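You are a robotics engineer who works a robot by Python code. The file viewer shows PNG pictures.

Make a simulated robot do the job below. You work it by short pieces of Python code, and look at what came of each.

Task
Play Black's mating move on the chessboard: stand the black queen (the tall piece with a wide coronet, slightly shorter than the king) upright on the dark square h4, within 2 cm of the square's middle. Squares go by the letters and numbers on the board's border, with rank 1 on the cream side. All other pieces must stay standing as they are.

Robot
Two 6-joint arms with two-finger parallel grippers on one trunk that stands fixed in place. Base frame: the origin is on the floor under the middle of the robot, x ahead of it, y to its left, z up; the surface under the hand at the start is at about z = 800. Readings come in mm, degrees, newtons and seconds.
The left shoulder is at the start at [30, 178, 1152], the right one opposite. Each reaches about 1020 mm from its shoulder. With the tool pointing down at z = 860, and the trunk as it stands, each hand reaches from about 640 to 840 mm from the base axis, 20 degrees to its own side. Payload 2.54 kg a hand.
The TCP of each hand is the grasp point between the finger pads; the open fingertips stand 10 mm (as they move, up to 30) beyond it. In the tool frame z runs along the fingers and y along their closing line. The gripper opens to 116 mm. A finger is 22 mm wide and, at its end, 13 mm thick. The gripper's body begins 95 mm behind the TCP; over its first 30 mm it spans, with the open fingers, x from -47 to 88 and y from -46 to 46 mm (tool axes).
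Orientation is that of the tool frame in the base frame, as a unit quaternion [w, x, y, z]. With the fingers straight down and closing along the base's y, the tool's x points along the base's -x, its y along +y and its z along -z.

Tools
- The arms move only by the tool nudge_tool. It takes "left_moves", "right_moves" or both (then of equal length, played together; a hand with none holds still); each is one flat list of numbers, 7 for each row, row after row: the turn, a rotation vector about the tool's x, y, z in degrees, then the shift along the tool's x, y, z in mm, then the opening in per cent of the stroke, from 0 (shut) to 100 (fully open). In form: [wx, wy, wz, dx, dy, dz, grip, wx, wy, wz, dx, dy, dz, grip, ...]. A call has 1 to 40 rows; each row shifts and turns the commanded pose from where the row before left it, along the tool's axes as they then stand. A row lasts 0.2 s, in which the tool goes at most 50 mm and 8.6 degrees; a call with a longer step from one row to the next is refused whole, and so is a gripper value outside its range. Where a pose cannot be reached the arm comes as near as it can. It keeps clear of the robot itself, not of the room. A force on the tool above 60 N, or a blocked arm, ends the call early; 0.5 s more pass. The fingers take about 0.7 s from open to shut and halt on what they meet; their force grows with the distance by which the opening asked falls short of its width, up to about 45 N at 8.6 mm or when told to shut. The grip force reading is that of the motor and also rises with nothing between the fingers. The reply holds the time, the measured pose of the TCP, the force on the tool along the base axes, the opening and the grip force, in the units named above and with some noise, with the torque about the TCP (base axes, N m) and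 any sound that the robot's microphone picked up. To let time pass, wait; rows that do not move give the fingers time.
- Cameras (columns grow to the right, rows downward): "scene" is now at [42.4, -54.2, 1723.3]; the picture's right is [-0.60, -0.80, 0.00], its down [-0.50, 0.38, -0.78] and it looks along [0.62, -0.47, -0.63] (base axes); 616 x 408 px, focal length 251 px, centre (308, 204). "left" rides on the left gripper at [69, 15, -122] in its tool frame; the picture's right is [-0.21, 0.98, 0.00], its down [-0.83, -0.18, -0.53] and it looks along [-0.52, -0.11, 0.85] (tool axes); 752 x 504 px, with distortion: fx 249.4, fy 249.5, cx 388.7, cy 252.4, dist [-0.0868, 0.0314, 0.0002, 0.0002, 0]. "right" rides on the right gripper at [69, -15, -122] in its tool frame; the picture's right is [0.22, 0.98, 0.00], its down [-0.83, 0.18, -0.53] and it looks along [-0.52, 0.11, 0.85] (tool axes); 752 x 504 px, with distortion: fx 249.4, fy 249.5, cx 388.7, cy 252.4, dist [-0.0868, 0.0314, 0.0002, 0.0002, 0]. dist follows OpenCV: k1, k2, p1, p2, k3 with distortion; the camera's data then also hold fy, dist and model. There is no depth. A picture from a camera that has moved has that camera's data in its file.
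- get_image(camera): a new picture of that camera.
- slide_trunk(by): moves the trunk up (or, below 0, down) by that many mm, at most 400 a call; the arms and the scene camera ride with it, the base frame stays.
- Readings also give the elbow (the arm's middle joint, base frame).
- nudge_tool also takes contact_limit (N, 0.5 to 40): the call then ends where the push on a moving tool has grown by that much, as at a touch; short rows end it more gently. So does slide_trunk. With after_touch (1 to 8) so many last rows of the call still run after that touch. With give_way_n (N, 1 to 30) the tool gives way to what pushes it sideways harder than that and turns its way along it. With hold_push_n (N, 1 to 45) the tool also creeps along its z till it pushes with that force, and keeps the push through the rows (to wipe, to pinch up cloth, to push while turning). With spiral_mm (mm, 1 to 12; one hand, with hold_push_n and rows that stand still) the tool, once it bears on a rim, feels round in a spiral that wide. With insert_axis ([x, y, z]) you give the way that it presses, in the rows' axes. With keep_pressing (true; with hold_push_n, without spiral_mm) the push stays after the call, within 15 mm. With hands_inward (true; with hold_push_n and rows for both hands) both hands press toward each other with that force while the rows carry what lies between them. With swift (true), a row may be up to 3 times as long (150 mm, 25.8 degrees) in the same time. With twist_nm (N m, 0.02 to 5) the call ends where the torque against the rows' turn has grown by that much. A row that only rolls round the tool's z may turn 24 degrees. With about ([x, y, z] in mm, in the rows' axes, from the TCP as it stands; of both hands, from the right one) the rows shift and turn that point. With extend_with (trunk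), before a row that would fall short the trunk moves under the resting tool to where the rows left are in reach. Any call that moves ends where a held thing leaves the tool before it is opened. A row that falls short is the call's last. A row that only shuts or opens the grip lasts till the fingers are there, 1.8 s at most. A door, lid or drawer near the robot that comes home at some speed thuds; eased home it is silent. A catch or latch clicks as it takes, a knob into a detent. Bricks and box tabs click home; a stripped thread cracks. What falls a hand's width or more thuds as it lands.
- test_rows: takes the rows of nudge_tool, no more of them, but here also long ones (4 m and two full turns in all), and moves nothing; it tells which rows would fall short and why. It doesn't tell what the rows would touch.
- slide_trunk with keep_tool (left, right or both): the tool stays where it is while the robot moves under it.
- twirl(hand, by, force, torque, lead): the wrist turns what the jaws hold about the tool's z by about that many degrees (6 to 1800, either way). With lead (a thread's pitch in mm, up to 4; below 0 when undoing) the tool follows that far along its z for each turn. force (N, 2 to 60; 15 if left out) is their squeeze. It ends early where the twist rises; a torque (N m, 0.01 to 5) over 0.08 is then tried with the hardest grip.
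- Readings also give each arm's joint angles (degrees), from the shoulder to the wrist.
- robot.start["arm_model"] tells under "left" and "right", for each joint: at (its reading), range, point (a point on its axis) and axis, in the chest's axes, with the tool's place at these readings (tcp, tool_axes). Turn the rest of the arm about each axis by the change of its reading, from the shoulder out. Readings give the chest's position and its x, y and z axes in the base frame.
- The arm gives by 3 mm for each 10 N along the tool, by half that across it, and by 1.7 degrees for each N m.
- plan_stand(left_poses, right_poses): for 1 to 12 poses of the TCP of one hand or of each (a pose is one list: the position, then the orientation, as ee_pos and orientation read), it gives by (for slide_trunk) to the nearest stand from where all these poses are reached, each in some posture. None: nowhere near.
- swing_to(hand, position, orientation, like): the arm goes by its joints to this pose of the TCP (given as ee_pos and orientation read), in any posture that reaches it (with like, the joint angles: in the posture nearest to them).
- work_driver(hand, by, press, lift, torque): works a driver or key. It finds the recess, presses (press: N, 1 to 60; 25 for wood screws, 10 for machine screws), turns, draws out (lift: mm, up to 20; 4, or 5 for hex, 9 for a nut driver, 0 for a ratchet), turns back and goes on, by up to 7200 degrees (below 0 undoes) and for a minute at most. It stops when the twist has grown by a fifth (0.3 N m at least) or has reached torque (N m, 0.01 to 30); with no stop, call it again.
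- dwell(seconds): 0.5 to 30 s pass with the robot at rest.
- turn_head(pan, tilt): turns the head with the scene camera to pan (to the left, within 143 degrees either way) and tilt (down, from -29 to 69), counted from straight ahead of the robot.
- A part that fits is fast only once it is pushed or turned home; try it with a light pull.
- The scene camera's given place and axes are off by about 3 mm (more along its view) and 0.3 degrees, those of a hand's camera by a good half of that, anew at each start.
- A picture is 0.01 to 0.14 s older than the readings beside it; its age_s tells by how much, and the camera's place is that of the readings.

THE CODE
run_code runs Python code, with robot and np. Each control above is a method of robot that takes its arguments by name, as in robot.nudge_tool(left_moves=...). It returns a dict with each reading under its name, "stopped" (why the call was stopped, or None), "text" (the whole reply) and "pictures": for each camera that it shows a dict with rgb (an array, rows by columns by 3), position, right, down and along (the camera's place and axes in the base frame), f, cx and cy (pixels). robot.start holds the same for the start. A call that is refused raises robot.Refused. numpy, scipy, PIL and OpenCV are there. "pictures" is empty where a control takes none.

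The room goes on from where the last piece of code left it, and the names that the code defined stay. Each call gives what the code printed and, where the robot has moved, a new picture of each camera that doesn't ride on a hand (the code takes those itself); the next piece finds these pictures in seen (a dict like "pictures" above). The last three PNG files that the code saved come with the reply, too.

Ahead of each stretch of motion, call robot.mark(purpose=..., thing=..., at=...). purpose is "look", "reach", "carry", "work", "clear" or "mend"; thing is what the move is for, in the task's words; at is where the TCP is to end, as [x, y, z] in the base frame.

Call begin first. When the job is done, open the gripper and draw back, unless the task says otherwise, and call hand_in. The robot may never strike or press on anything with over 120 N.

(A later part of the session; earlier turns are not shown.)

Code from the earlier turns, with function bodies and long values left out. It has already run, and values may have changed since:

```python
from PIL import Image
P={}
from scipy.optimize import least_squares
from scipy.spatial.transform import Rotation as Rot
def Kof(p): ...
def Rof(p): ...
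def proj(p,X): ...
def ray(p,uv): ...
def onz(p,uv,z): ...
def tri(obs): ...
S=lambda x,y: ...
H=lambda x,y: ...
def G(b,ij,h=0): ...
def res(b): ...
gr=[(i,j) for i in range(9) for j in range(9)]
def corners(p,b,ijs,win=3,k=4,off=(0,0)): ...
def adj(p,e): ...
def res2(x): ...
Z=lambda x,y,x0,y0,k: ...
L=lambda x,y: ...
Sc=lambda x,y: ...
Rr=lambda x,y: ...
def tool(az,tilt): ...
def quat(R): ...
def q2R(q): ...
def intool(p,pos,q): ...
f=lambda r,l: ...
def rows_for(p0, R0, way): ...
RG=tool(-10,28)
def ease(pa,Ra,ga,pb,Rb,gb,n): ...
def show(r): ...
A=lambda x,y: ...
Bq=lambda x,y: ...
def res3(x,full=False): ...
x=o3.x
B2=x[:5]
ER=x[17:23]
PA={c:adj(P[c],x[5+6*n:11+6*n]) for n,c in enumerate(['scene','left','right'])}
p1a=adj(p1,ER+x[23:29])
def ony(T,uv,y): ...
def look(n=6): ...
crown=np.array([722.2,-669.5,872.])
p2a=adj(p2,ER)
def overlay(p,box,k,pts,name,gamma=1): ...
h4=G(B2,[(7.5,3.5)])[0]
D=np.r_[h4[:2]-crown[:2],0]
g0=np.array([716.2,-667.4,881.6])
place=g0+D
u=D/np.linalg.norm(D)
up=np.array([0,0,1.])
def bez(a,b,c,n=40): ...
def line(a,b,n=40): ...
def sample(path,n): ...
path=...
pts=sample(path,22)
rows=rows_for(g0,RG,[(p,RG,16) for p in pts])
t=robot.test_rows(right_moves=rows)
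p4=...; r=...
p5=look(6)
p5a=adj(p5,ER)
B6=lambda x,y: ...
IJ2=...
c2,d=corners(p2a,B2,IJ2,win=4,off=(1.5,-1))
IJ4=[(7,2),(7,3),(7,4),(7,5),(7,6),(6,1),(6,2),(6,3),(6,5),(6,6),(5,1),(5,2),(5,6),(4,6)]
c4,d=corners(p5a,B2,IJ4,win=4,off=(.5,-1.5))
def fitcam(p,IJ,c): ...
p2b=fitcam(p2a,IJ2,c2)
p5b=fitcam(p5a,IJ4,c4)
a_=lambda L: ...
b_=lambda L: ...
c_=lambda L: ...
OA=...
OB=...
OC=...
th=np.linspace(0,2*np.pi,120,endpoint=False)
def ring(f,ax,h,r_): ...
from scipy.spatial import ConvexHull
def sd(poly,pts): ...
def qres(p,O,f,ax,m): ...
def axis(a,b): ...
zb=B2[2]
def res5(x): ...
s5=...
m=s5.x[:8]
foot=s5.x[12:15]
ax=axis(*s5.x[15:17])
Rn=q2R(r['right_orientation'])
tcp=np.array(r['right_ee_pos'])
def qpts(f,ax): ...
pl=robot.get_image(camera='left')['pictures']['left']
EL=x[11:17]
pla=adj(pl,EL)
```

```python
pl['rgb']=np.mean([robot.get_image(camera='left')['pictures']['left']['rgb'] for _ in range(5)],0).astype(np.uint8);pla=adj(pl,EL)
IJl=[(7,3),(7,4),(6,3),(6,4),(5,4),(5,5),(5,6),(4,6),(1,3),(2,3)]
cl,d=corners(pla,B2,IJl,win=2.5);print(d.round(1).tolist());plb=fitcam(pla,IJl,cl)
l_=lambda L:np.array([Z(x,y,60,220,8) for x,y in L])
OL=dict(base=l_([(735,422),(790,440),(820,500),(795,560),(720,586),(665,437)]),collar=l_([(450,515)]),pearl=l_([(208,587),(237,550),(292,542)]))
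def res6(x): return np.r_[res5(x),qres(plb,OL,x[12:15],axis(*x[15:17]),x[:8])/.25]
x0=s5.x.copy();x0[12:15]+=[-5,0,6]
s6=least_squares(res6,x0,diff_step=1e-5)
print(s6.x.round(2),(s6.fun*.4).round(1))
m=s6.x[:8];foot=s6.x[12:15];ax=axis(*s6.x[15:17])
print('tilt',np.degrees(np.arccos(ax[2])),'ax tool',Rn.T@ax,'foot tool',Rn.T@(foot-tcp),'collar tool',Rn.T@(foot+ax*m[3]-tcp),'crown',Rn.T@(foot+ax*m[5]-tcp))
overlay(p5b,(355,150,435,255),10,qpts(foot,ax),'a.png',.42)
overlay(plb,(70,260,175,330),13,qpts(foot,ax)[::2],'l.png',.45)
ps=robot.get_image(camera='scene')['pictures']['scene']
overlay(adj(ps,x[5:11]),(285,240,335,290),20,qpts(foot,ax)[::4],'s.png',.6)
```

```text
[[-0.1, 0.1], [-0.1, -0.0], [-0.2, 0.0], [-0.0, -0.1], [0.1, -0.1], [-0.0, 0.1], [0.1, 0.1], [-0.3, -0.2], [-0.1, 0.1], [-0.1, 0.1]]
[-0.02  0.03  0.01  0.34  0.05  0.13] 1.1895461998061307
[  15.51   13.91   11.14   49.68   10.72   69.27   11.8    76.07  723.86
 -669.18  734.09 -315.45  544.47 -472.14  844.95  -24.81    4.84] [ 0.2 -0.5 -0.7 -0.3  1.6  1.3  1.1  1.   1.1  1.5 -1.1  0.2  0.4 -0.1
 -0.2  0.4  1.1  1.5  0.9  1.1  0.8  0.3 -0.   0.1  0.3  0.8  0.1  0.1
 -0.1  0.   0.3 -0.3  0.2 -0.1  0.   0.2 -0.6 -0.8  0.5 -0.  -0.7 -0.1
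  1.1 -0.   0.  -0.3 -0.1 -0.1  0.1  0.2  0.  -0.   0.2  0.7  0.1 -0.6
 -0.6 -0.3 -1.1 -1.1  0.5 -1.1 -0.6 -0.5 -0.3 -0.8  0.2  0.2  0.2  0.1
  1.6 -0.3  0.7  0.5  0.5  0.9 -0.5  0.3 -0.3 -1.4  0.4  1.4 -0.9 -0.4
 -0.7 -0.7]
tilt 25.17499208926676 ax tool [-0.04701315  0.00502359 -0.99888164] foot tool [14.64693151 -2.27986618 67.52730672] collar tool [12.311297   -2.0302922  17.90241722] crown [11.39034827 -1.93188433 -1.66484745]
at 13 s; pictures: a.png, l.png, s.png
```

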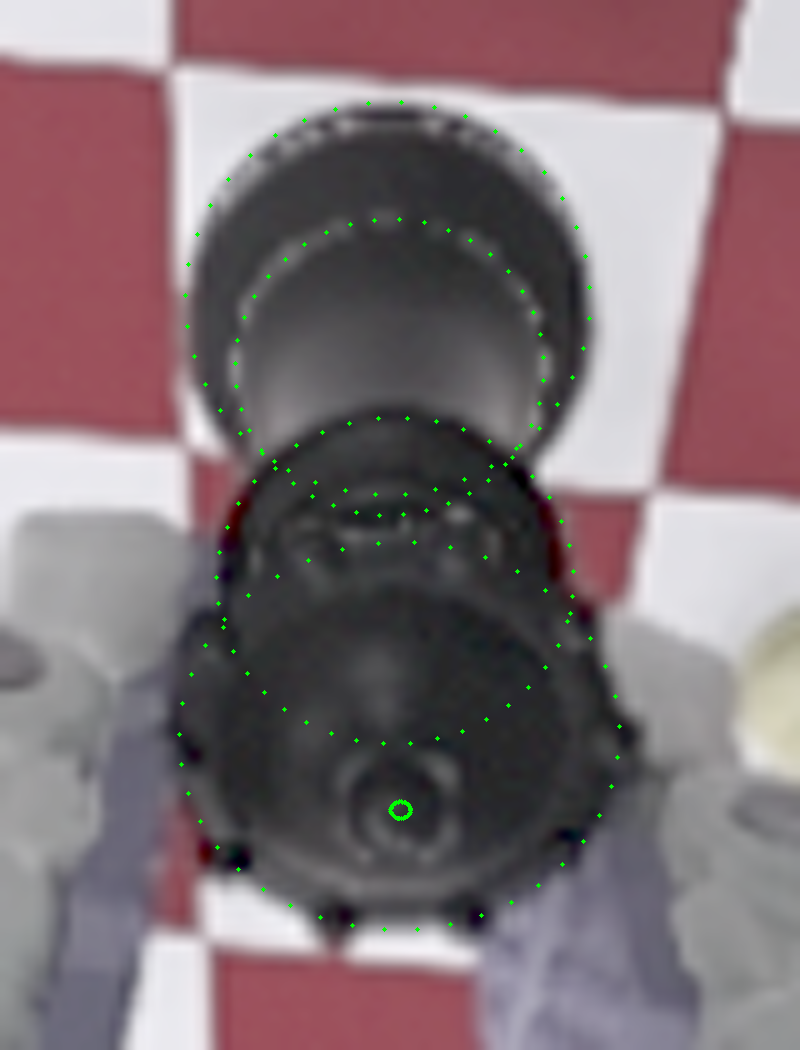

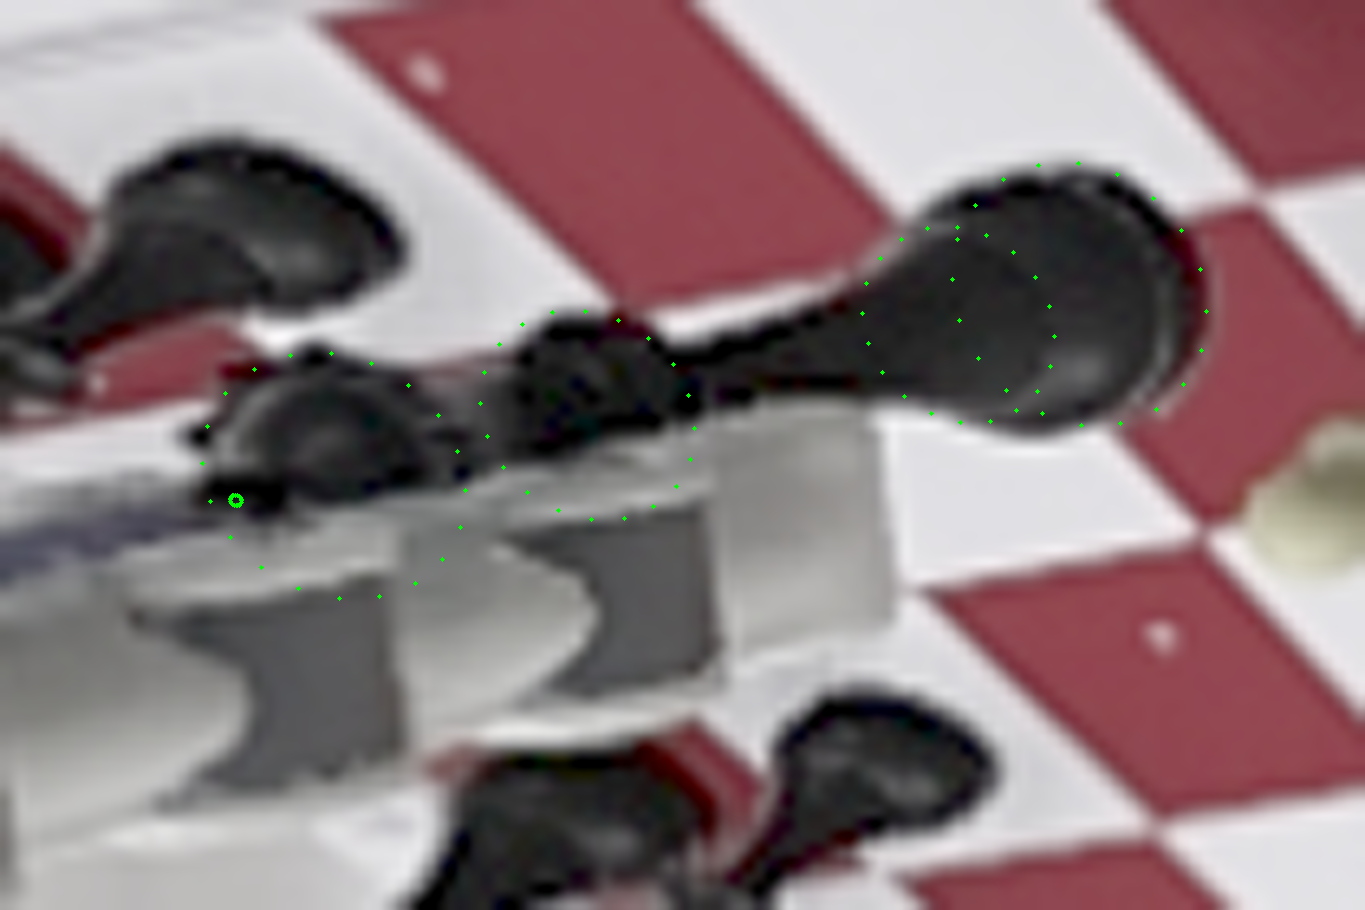

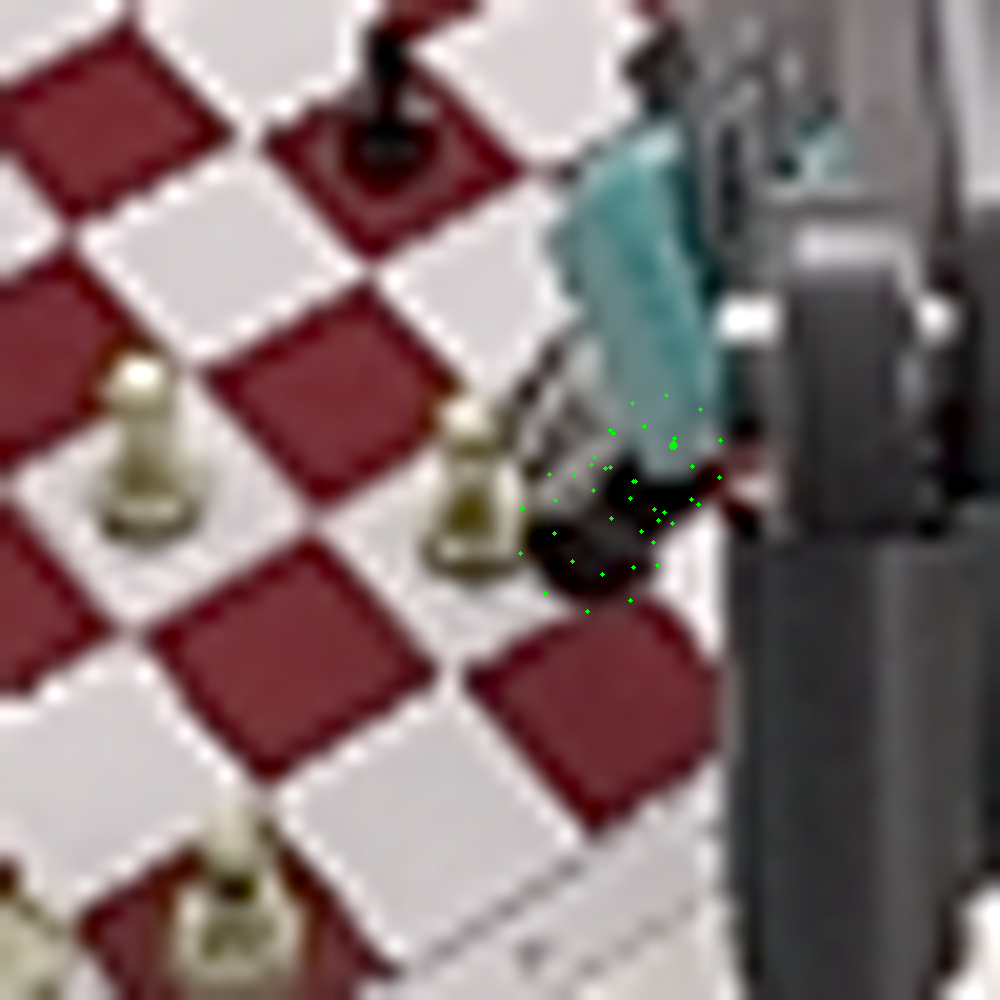

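```python
w=np.cross(ax,up);w=w/np.linalg.norm(w)*np.arccos(ax[2])
ft=Rn.T@(foot-tcp);axt=Rn.T@ax
n=9;way=[]
for i in range(1,n+1):
    s=(1-np.cos(np.pi*i/n))/2
    Ri=Rot.from_rotvec(w*s).as_matrix()@Rn
    way.append((foot+(h4+6*up-foot)*s-Ri@ft,Ri,16))
rows=rows_for(tcp,Rn,way);RP=way[-1][1];pp=way[-1][0];print(pp)
t=robot.test_rows(right_moves=rows+rows_for(pp,RP,[(pp-12*up,RP,16),(pp+130*up,RP,16)]));print(t['text'])
if 'every row' in t['text']:
    robot.mark(purpose='carry',thing='black queen',at=[float(v) for v in pp-6*up])
    r=robot.nudge_tool(right_moves=rows);print(r['text'])
    def views():
        global p6a,pl6,f6,ax6
        R6=q2R(r['right_orientation']);f6=np.array(r['right_ee_pos'])+R6@ft;ax6=R6@axt;print('foot',f6,'axis',ax6)
        p6a=adj(look(4),ER);pl6=robot.get_image(camera='left')['pictures']['left']
        pl6['rgb']=np.mean([robot.get_image(camera='left')['pictures']['left']['rgb'] for _ in range(4)],0).astype(np.uint8);pl6=adj(pl6,EL)
        overlay(p6a,(0,0,752,504),2,G(B2,gr),'r.png',.6)
        overlay(p6a,(355,150,435,255),12,qpts(f6,ax6),'a.png',.42)
        overlay(pl6,(95,225,200,305),13,qpts(f6,ax6)[::2],'l.png',.45)
    views()
```

```text
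[ 543.9118127  -469.95013467  877.81680079]
every row is in reach
time_s: 15.0
left_ee_pos: [473.5, -96.0, 994.7]
left_orientation: [-0.001, 0.0, 1.0, 0.001]
left_ft_force: [0.3, -0.2, 0.5]
left_moment: [0.0, 0.02, 0.0]
left_width: 116.3
left_gripper_force: 0.1
left_joint angles: [-31.7, 29.3, 0.0, 131.7, -0.1, 89.9, 31.8]
left_elbow: [177.9, 86.2, 1460.5]
right_ee_pos: [543.5, -470.2, 878.5]
right_orientation: [0.026, 0.086, 0.996, 0.0]
right_ft_force: [0.8, -0.3, -0.3]
right_moment: [-0.01, 0.01, 0.03]
right_width: 20.7
right_gripper_force: 9.5
right_joint angles: [30.2, 49.7, 0.0, 140.9, 1.3, 87.1, -20.4]
right_elbow: [264.0, -315.5, 1384.6]
right joints allow a turn about the tool's z of: [190.0, -150.0]
trunk travel left (down, up): [-200.0, 340.0]
chest position: [2.9, -1.4, 1150.6]
chest axes: [[1.0, 0.0, -0.003], [0.0, 1.0, 0.0018], [0.003, -0.0018, 1.0]]
head pan, tilt: [-37.0, 39.0]
foot [ 532.1960402  -470.23912657  810.29526038] axis [-0.00461476  0.00136268  0.99998842]
cam [ 466.6 -474.6  997.2] [0. 0. 0.] ['stopped', 'text', 'taken', 'pictures']
at 15 s; pictures: scene, r.png, a.png, l.png
```

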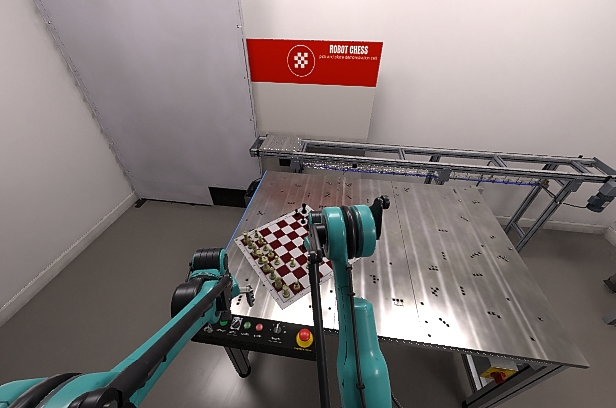

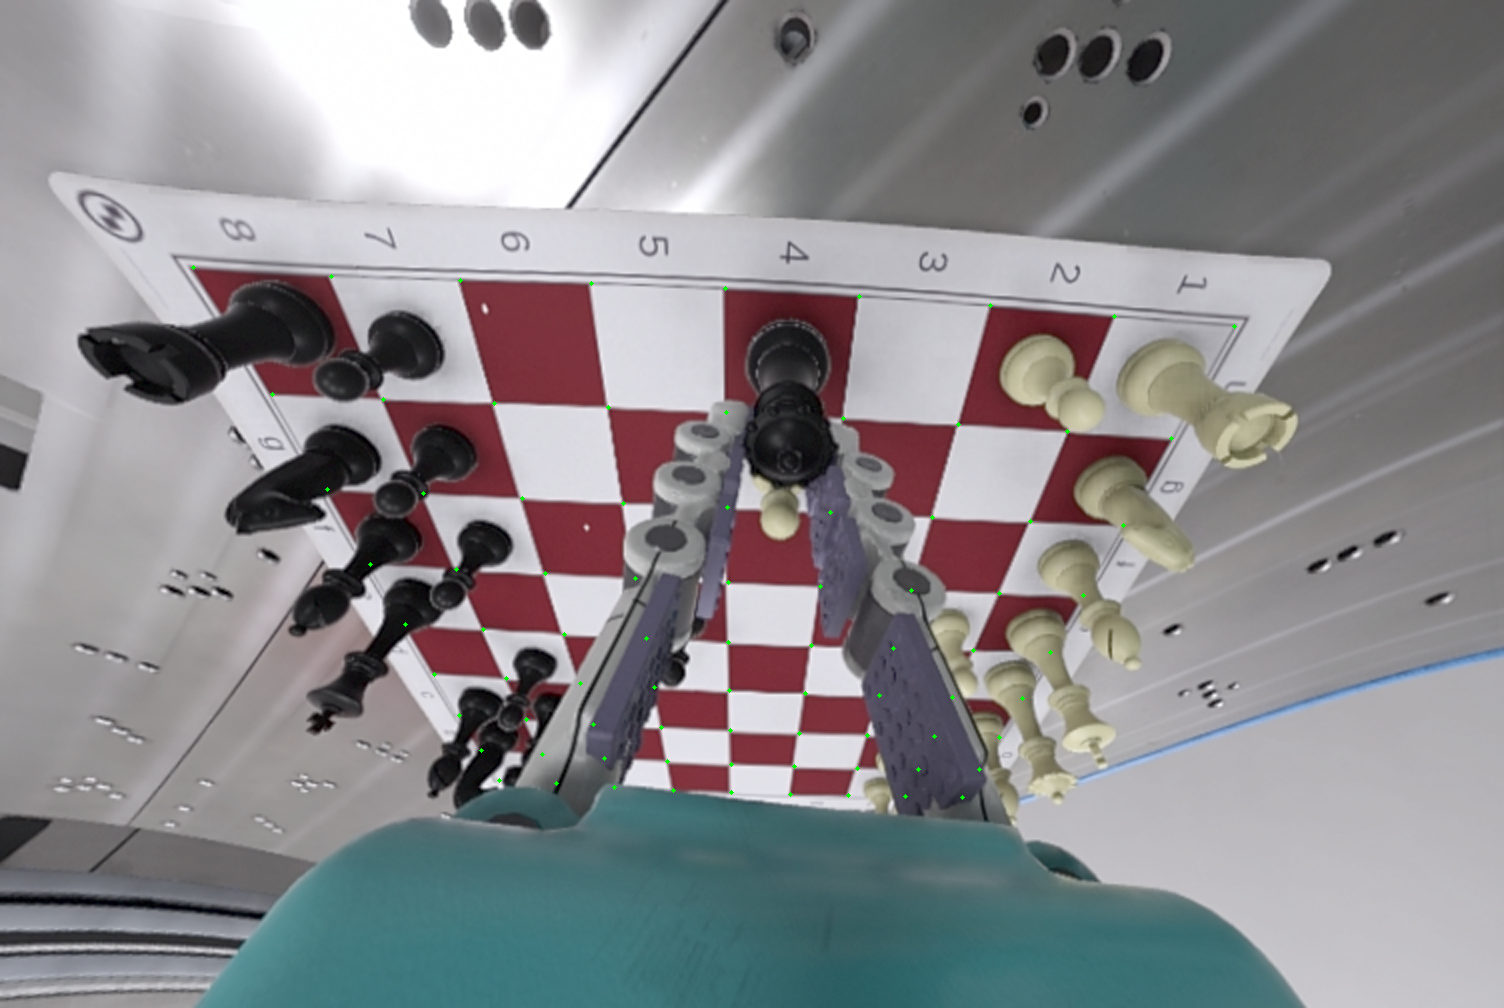

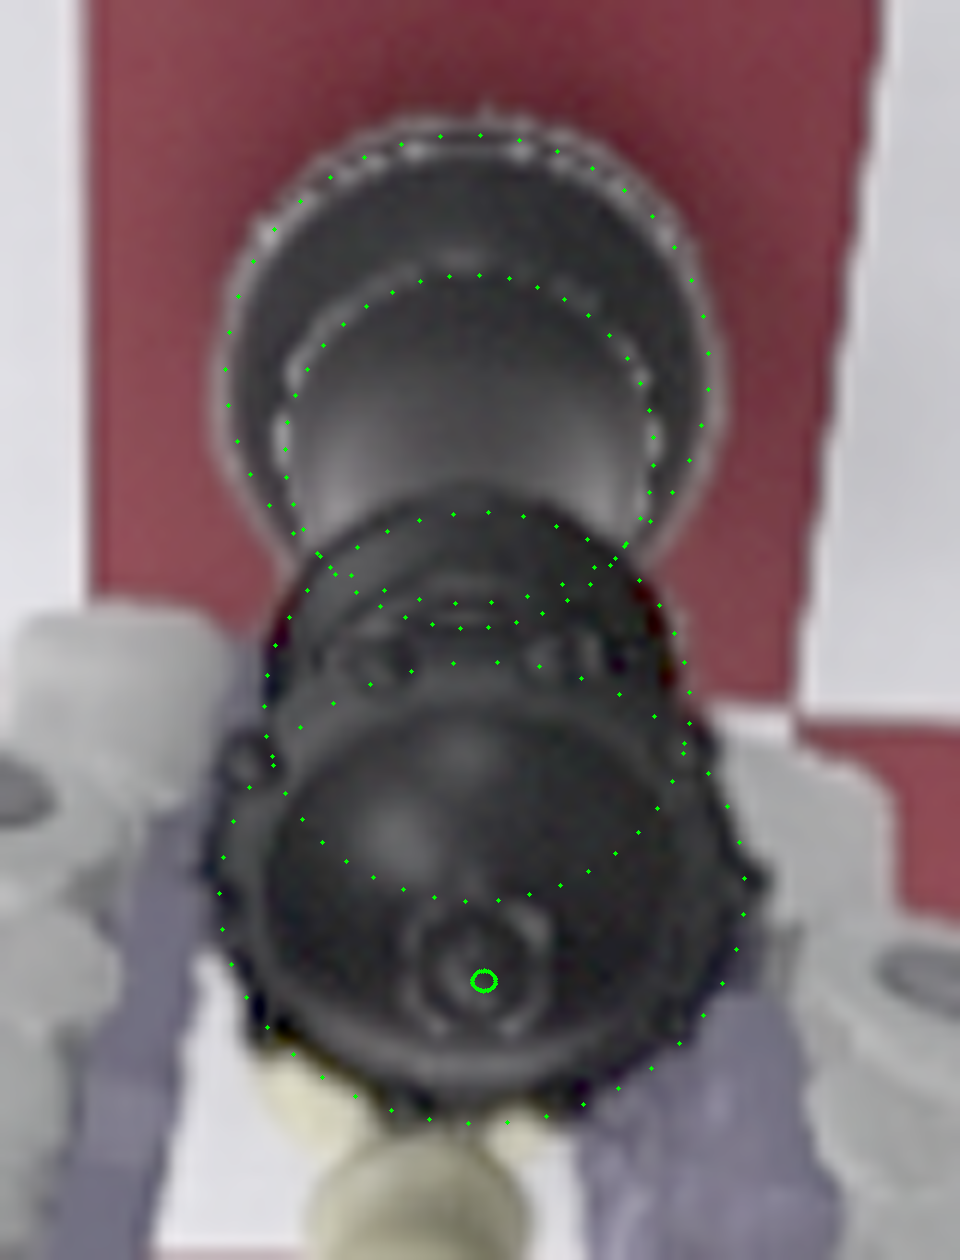

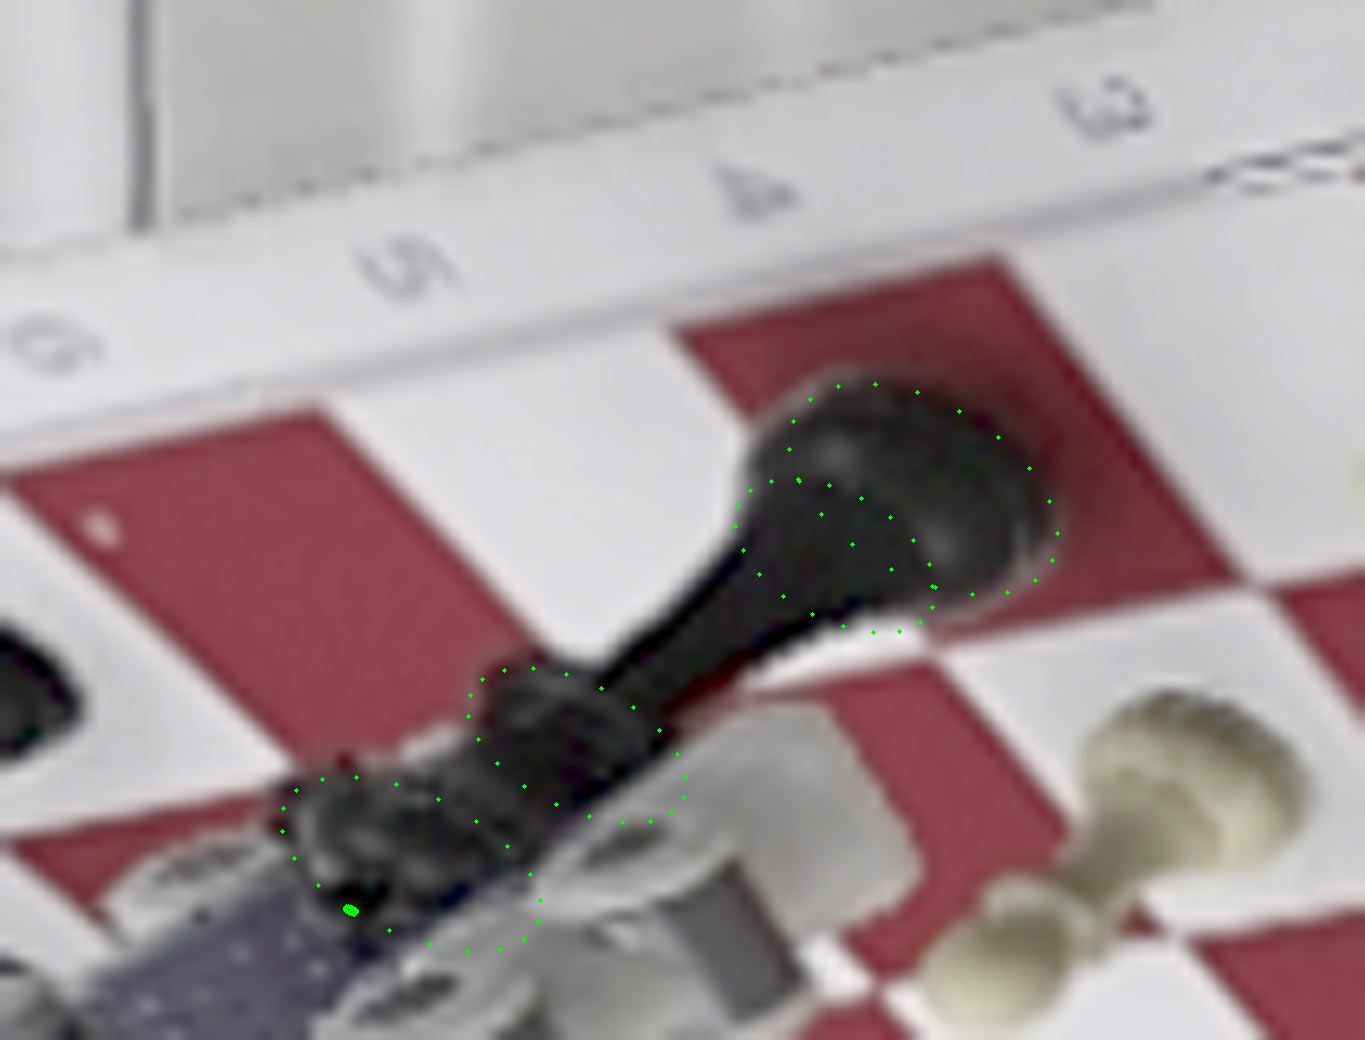

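```python
R6=q2R(r['right_orientation']);t6=np.array(r['right_ee_pos'])
rows=rows_for(t6,R6,[(t6-d*up,R6,16) for d in [1.5,3,4.2,5.2,6,6.7,7.4,8.1]])
r=robot.nudge_tool(right_moves=rows,contact_limit=1.5);print(r['text'])
views()
```

```text
time_s: 16.8
left_ee_pos: [473.7, -96.1, 994.6]
left_orientation: [-0.001, 0.0, 1.0, 0.001]
left_ft_force: [0.4, -0.5, -0.4]
left_moment: [0.03, -0.01, 0.01]
left_width: 116.3
left_gripper_force: 0.0
left_joint angles: [-31.7, 29.4, 0.0, 131.7, 0.0, 90.0, 31.8]
left_elbow: [178.2, 88.6, 1461.4]
right_ee_pos: [544.1, -471.2, 873.8]
right_orientation: [0.026, 0.086, 0.996, 0.0]
right_ft_force: [0.3, 2.0, 0.9]
right_moment: [0.0, 0.03, 0.0]
right_width: 20.7
right_gripper_force: 9.4
right_joint angles: [30.3, 50.4, 0.0, 141.4, 1.4, 87.1, -20.4]
right_elbow: [263.8, -318.3, 1379.1]
right joints allow a turn about the tool's z of: [190.0, -150.0]
trunk travel left (down, up): [-200.0, 340.0]
chest position: [2.8, -1.3, 1150.6]
chest axes: [[1.0, 0.0, -0.003], [0.0, 1.0, 0.0017], [0.003, -0.0017, 1.0]]
head pan, tilt: [-37.0, 39.0]
stopped in row 7 (right hand): the force on the tool changed by as much as was asked; the commanded pose now lies on the row's line, as far along as the tool got
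foot [ 532.7960402  -471.23912657  805.59526038] axis [-0.00461476  0.00136268  0.99998842]
cam [ 465.8 -474.   990.5] [0. 0. 0.] ['stopped', 'text', 'taken', 'pictures']
at 17 s; pictures: scene, r.png, a.png, l.png
```

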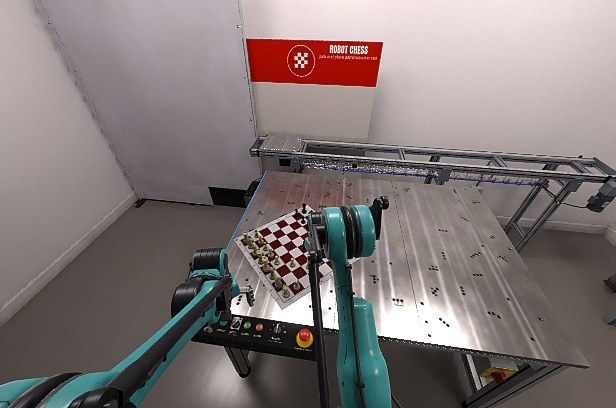

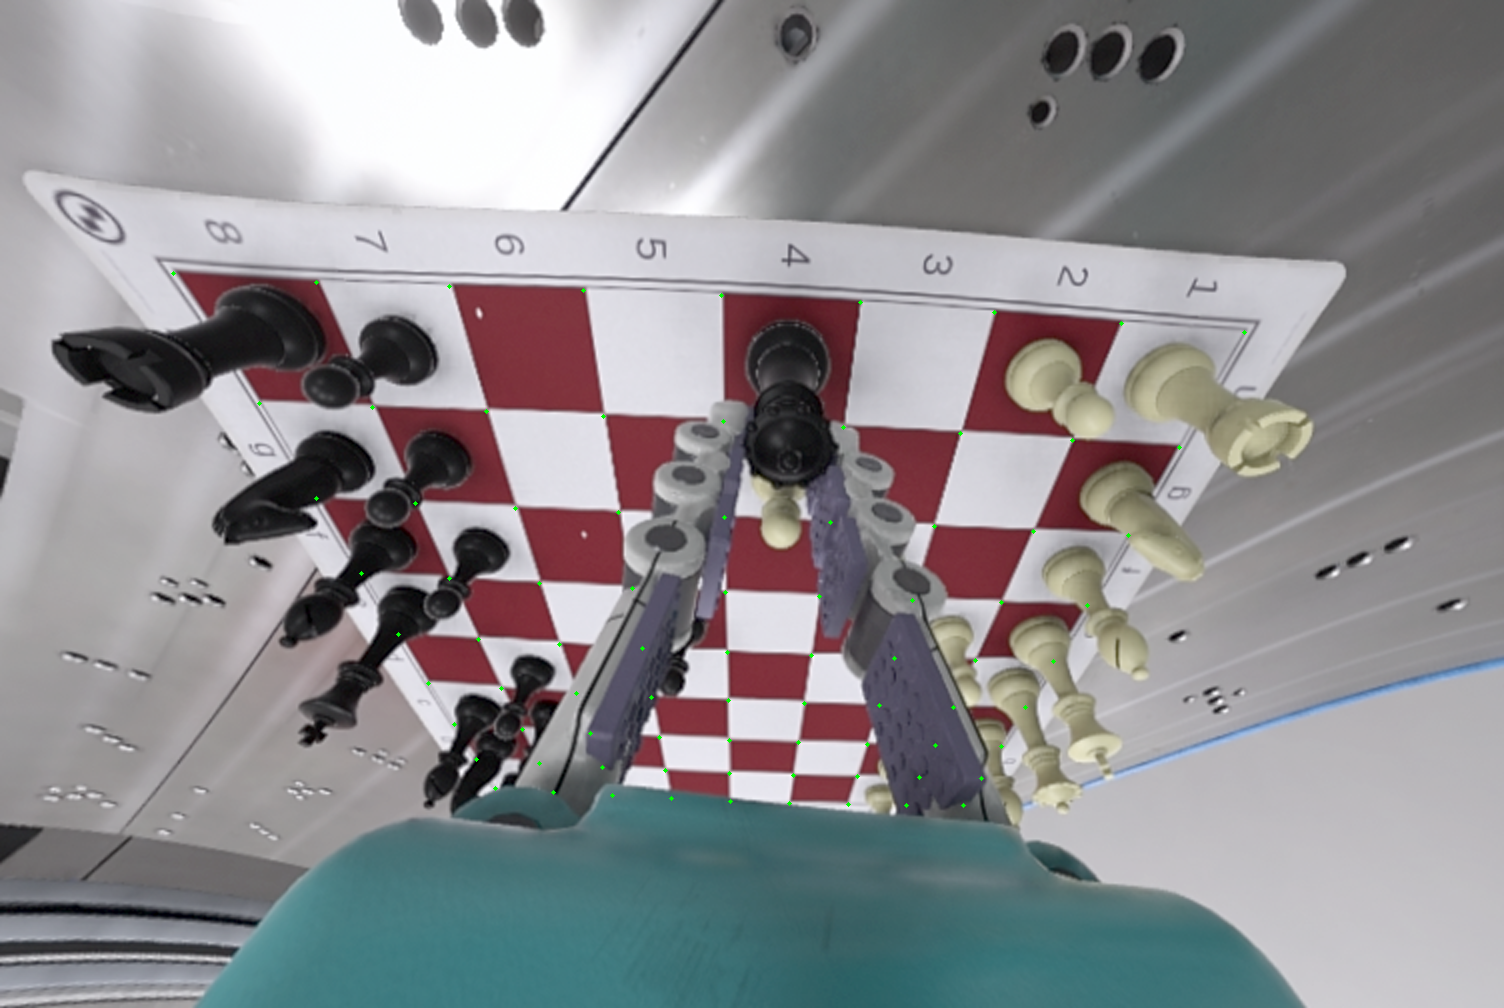

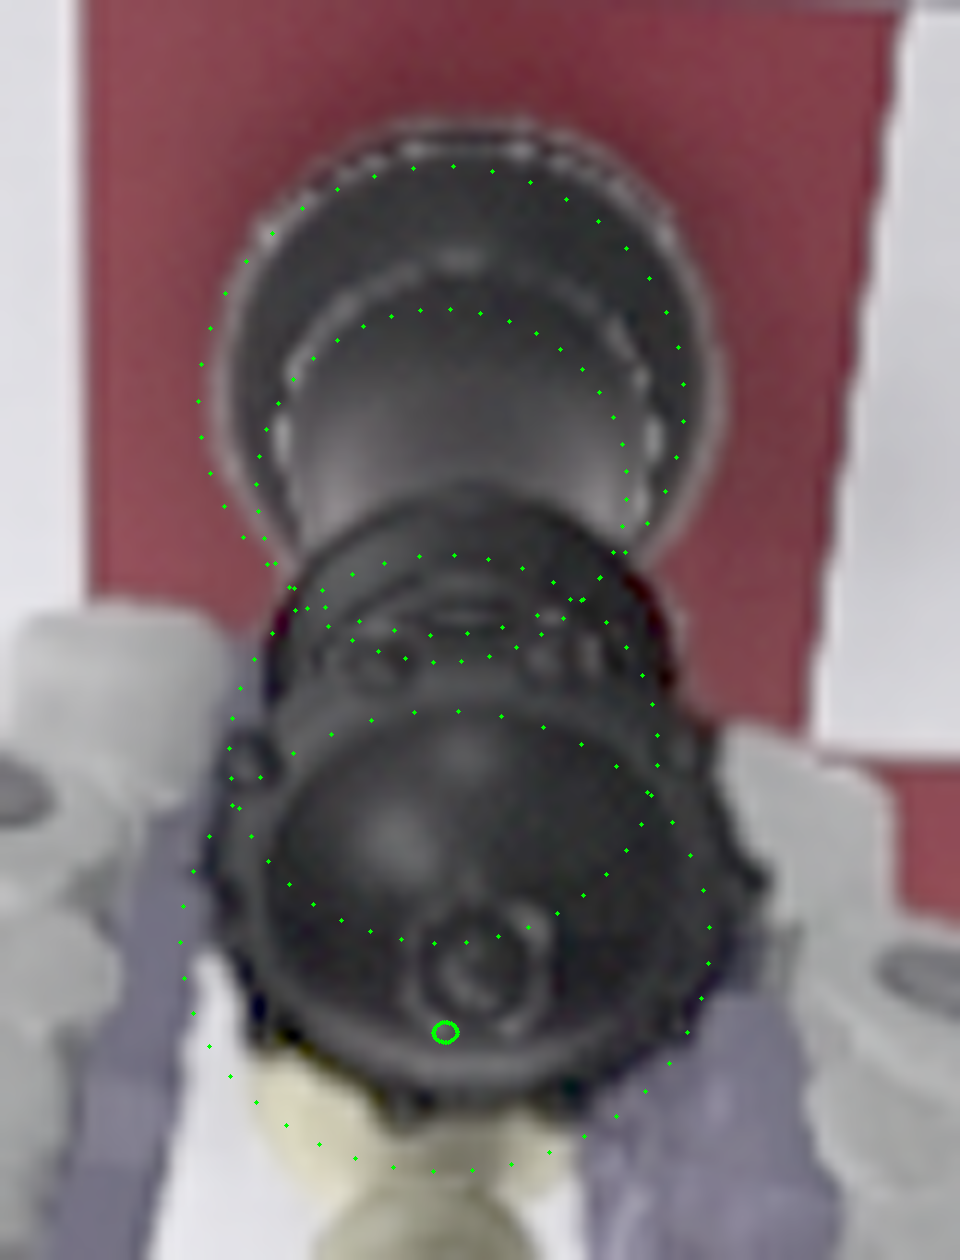

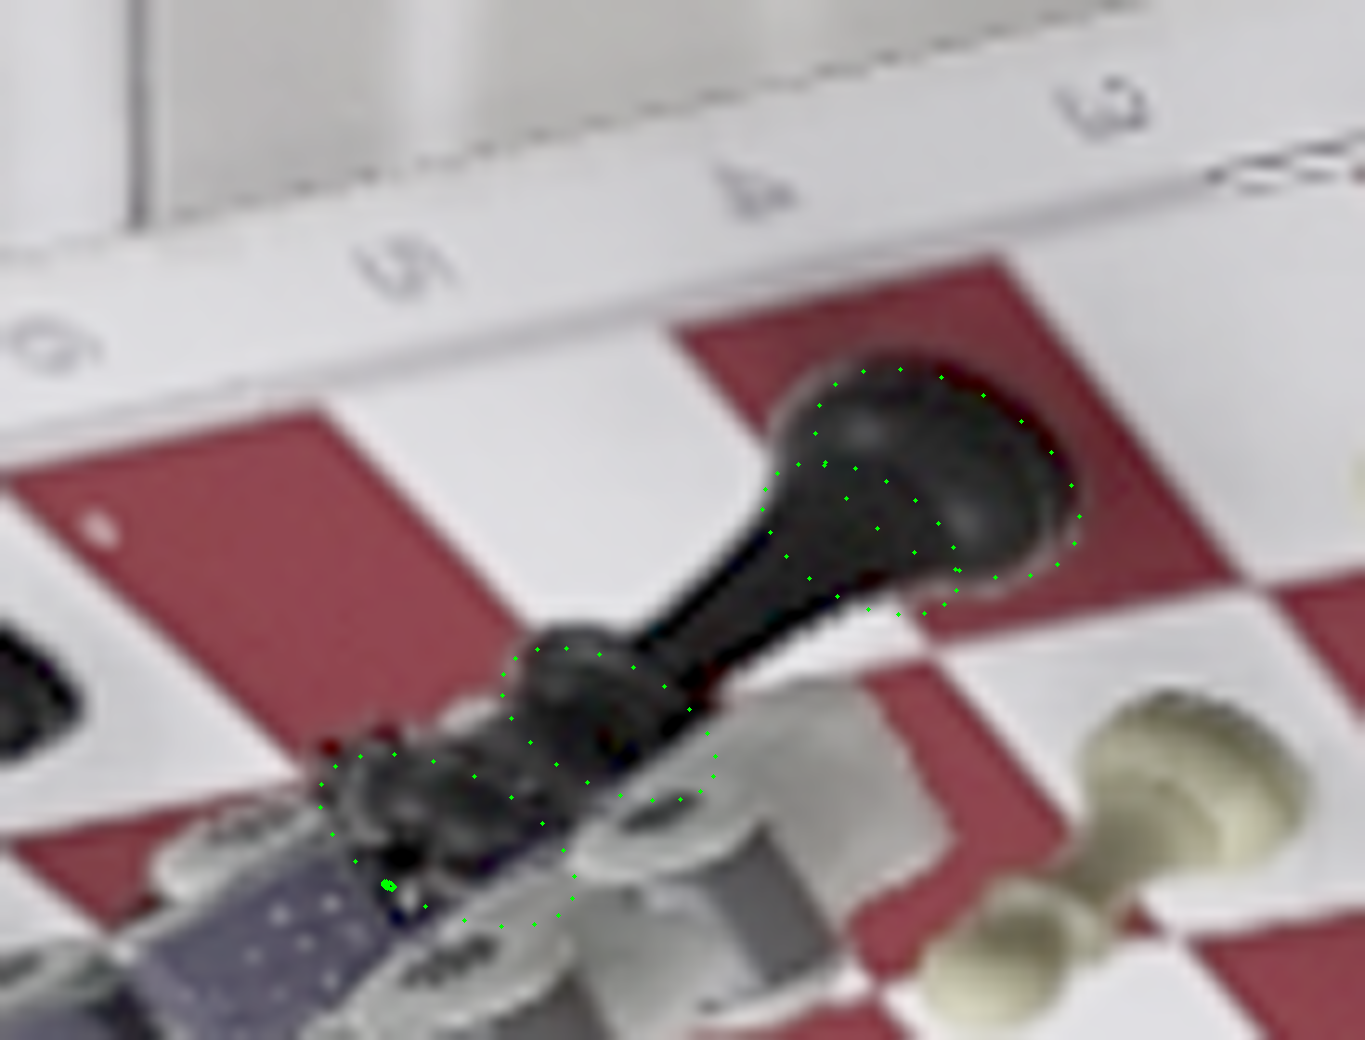

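```python
t6=np.array(r['right_ee_pos']);end=t6+np.array([-70,0,150.])
robot.mark(purpose='clear',thing='black queen',at=[float(v) for v in end])
r=robot.nudge_tool(right_moves=[0,0,0,0,0,0,21, 0,0,0,0,0,0,28, 0,0,0,0,0,0,45]);show(r)
views()
```

```text
{'stopped': None, 'time_s': 18.2, 'right_ee_pos': [543.6, -470.2, 873.6], 'right_orientation': [0.025, 0.086, 0.996, 0.001], 'right_ft_force': [0.4, 0.2, 0.6], 'right_mean force': [-0.14, -0.14, 0.18], 'right_moment': [0.01, -0.02, 0.0], 'right_width': 52.2, 'right_gripper_force': 0.0, 'right_joint angles': [30.3, 50.5, 0.0, 141.4, 1.4, 87.3, -20.4], 'right_elbow': [267.1, -314.9, 1377.3], "right joints allow a turn about the tool's z of": [190.0, -150.0], 'chest position': [2.9, -1.3, 1150.6], 'chest axes': [[1.0, 0.0, -0.003], [0.0, 1.0, 0.0018], [0.003, -0.0018, 1.0]]}
foot [ 532.17193237 -470.09215412  805.41601959] axis [-2.79490502e-03 -8.01361193e-04  9.99995773e-01]
cam [ 466.2 -473.9  991.1] [0. 0. 0.] ['stopped', 'text', 'taken', 'pictures']
at 18 s; pictures: scene, r.png, a.png, l.png
```

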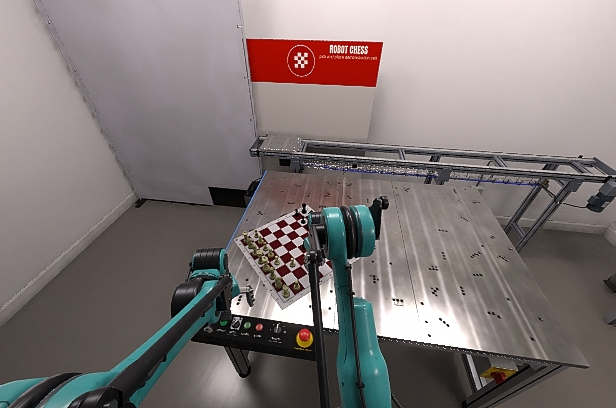

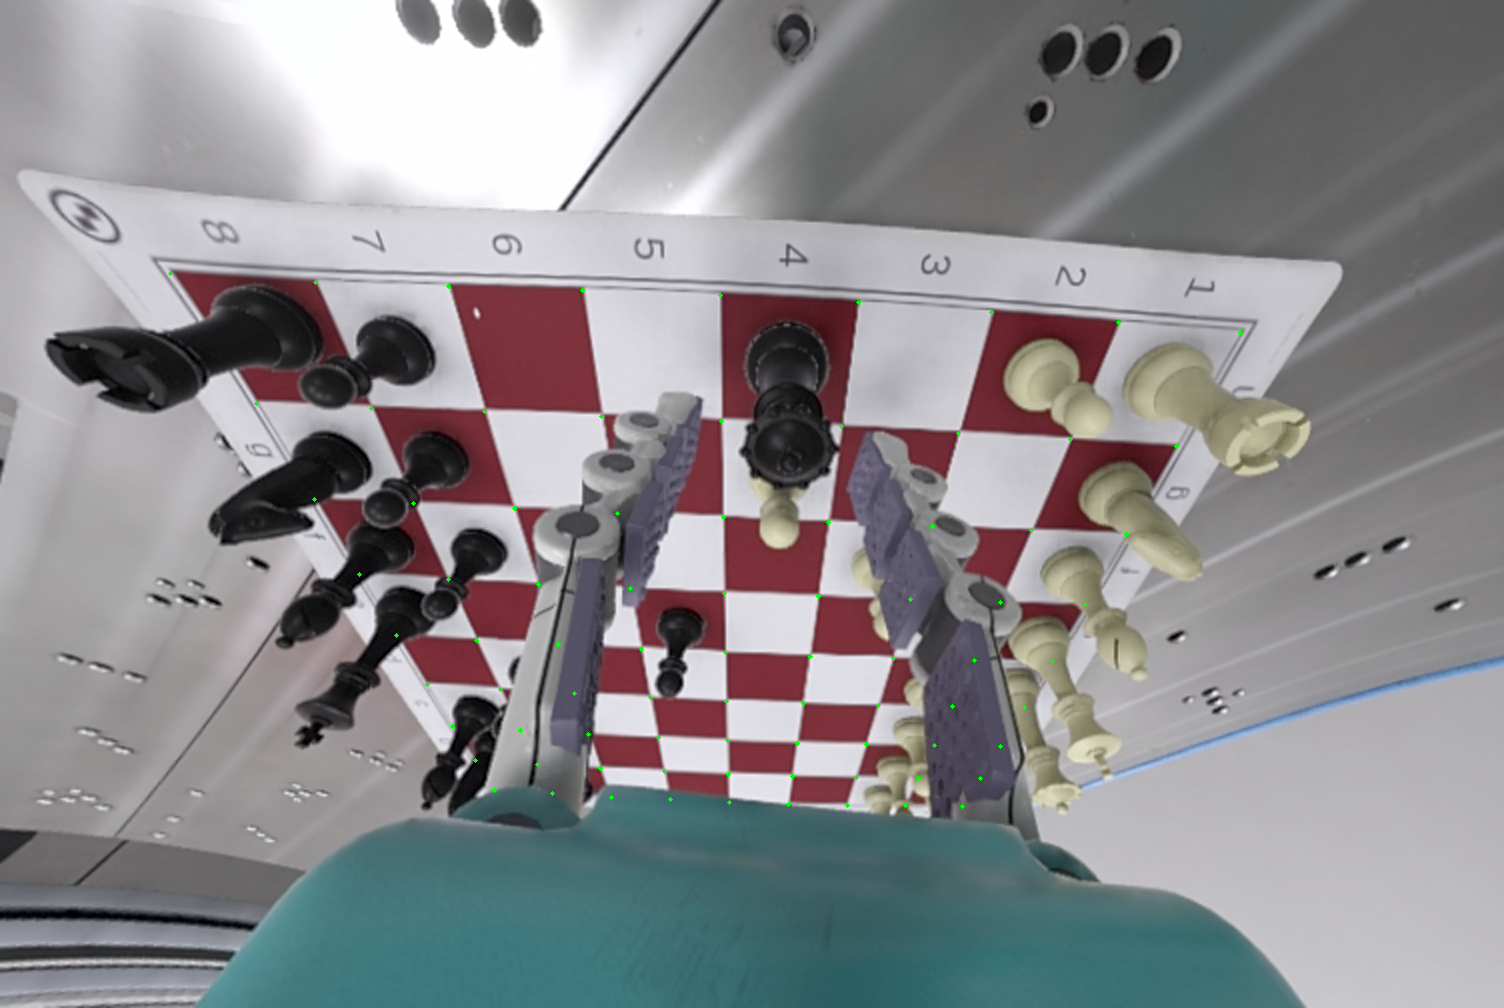

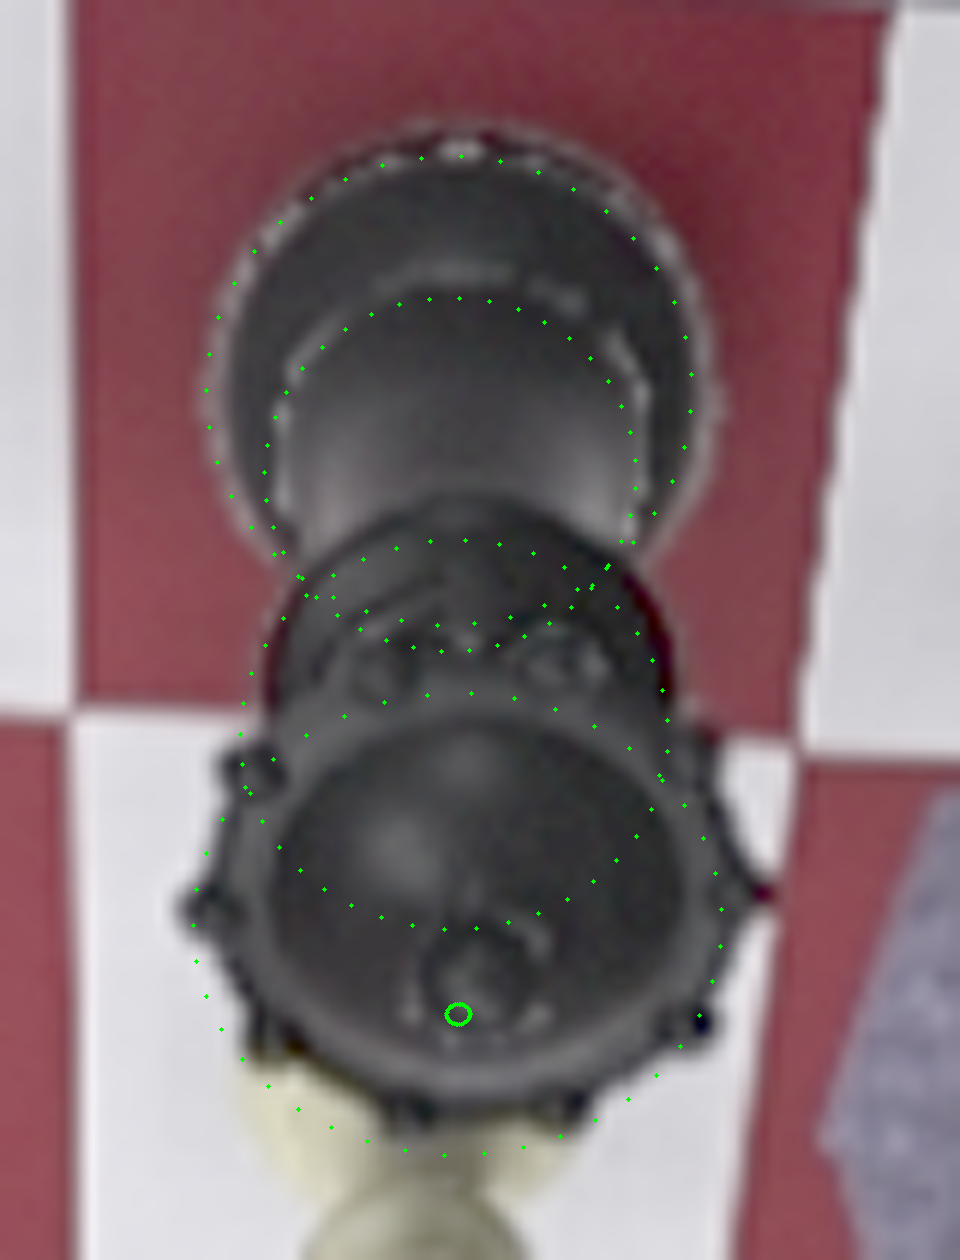

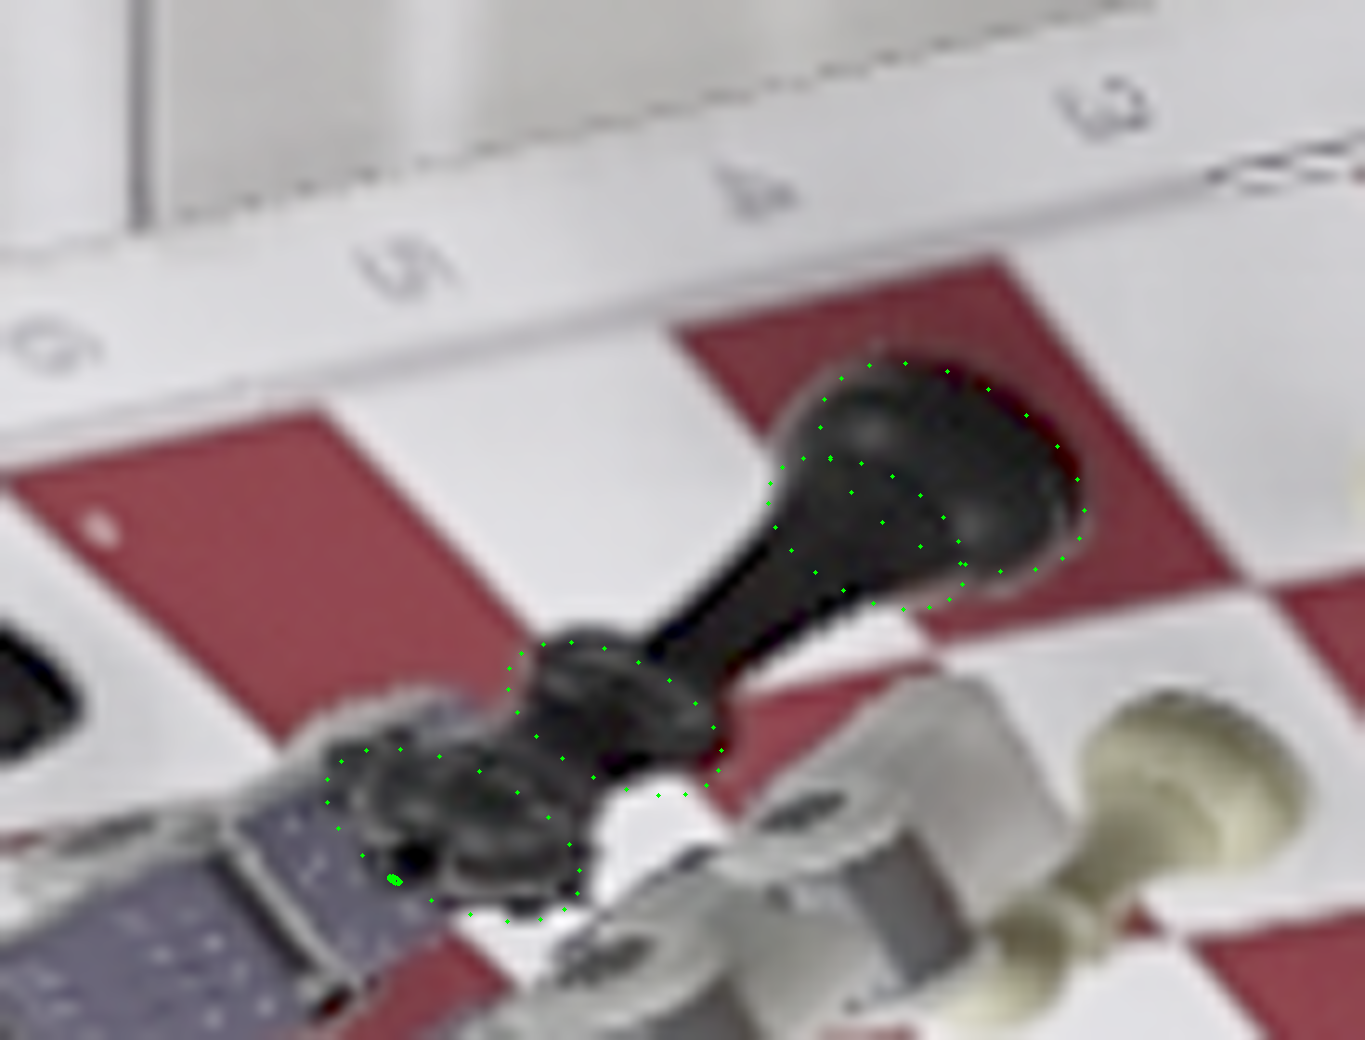

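```python
R6=q2R(r['right_orientation']);t6=np.array(r['right_ee_pos'])
pts=sample(np.r_[line(t6,t6+55*up),bez(t6+55*up,t6+120*up,end)],9)
rows=rows_for(t6,R6,[(p,R6,g) for p,g in zip(pts,[45,45,45,55,70,85,100,100,100])])
t=robot.test_rows(right_moves=rows);print(t['text'])
if 'every row' in t['text']:
    r=robot.nudge_tool(right_moves=rows);print(r['text'])
pr=adj(robot.get_image(camera='right')['pictures']['right'],ER);pl=adj(robot.get_image(camera='left')['pictures']['left'],EL)
overlay(pr,(80,130,660,440),3,np.r_[[h4],qpts(h4,up)[::3]],'r.png',.6)
overlay(pl,(0,190,370,430),4,None,'l.png',.6)
d=np.abs(pl['rgb'].astype(float)-P['left']['rgb']).mean(2)[190:430,:370]
Image.fromarray(np.clip(d*3,0,255).astype(np.uint8)).resize((1110,720)).save('d.png')
```

```text
every row is in reach
time_s: 20.4
left_ee_pos: [473.6, -96.1, 994.7]
left_orientation: [-0.001, 0.0, 1.0, 0.001]
left_ft_force: [-0.8, -0.6, 0.0]
left_moment: [-0.01, -0.01, 0.02]
left_width: 116.3
left_gripper_force: 0.1
left_joint angles: [-31.7, 29.5, 0.0, 131.7, 0.0, 90.0, 31.7]
left_elbow: [178.2, 88.6, 1461.4]
right_ee_pos: [473.3, -471.8, 1023.7]
right_orientation: [0.027, 0.086, 0.996, -0.001]
right_ft_force: [0.0, -0.4, -0.4]
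right_moment: [0.02, 0.01, 0.02]
right_width: 116.0
right_gripper_force: 0.0
right_joint angles: [33.9, 26.2, 0.0, 127.1, 1.4, 87.2, -24.1]
right_elbow: [159.7, -264.7, 1467.7]
right joints allow a turn about the tool's z of: [190.0, -140.0]
trunk travel left (down, up): [-200.0, 340.0]
chest position: [2.3, -1.2, 1150.6]
chest axes: [[1.0, 0.0001, -0.0026], [0.0, 1.0, 0.0016], [0.0026, -0.0016, 1.0]]
head pan, tilt: [-37.0, 39.0]
at 20 s; pictures: scene, r.png, l.png, d.png
```

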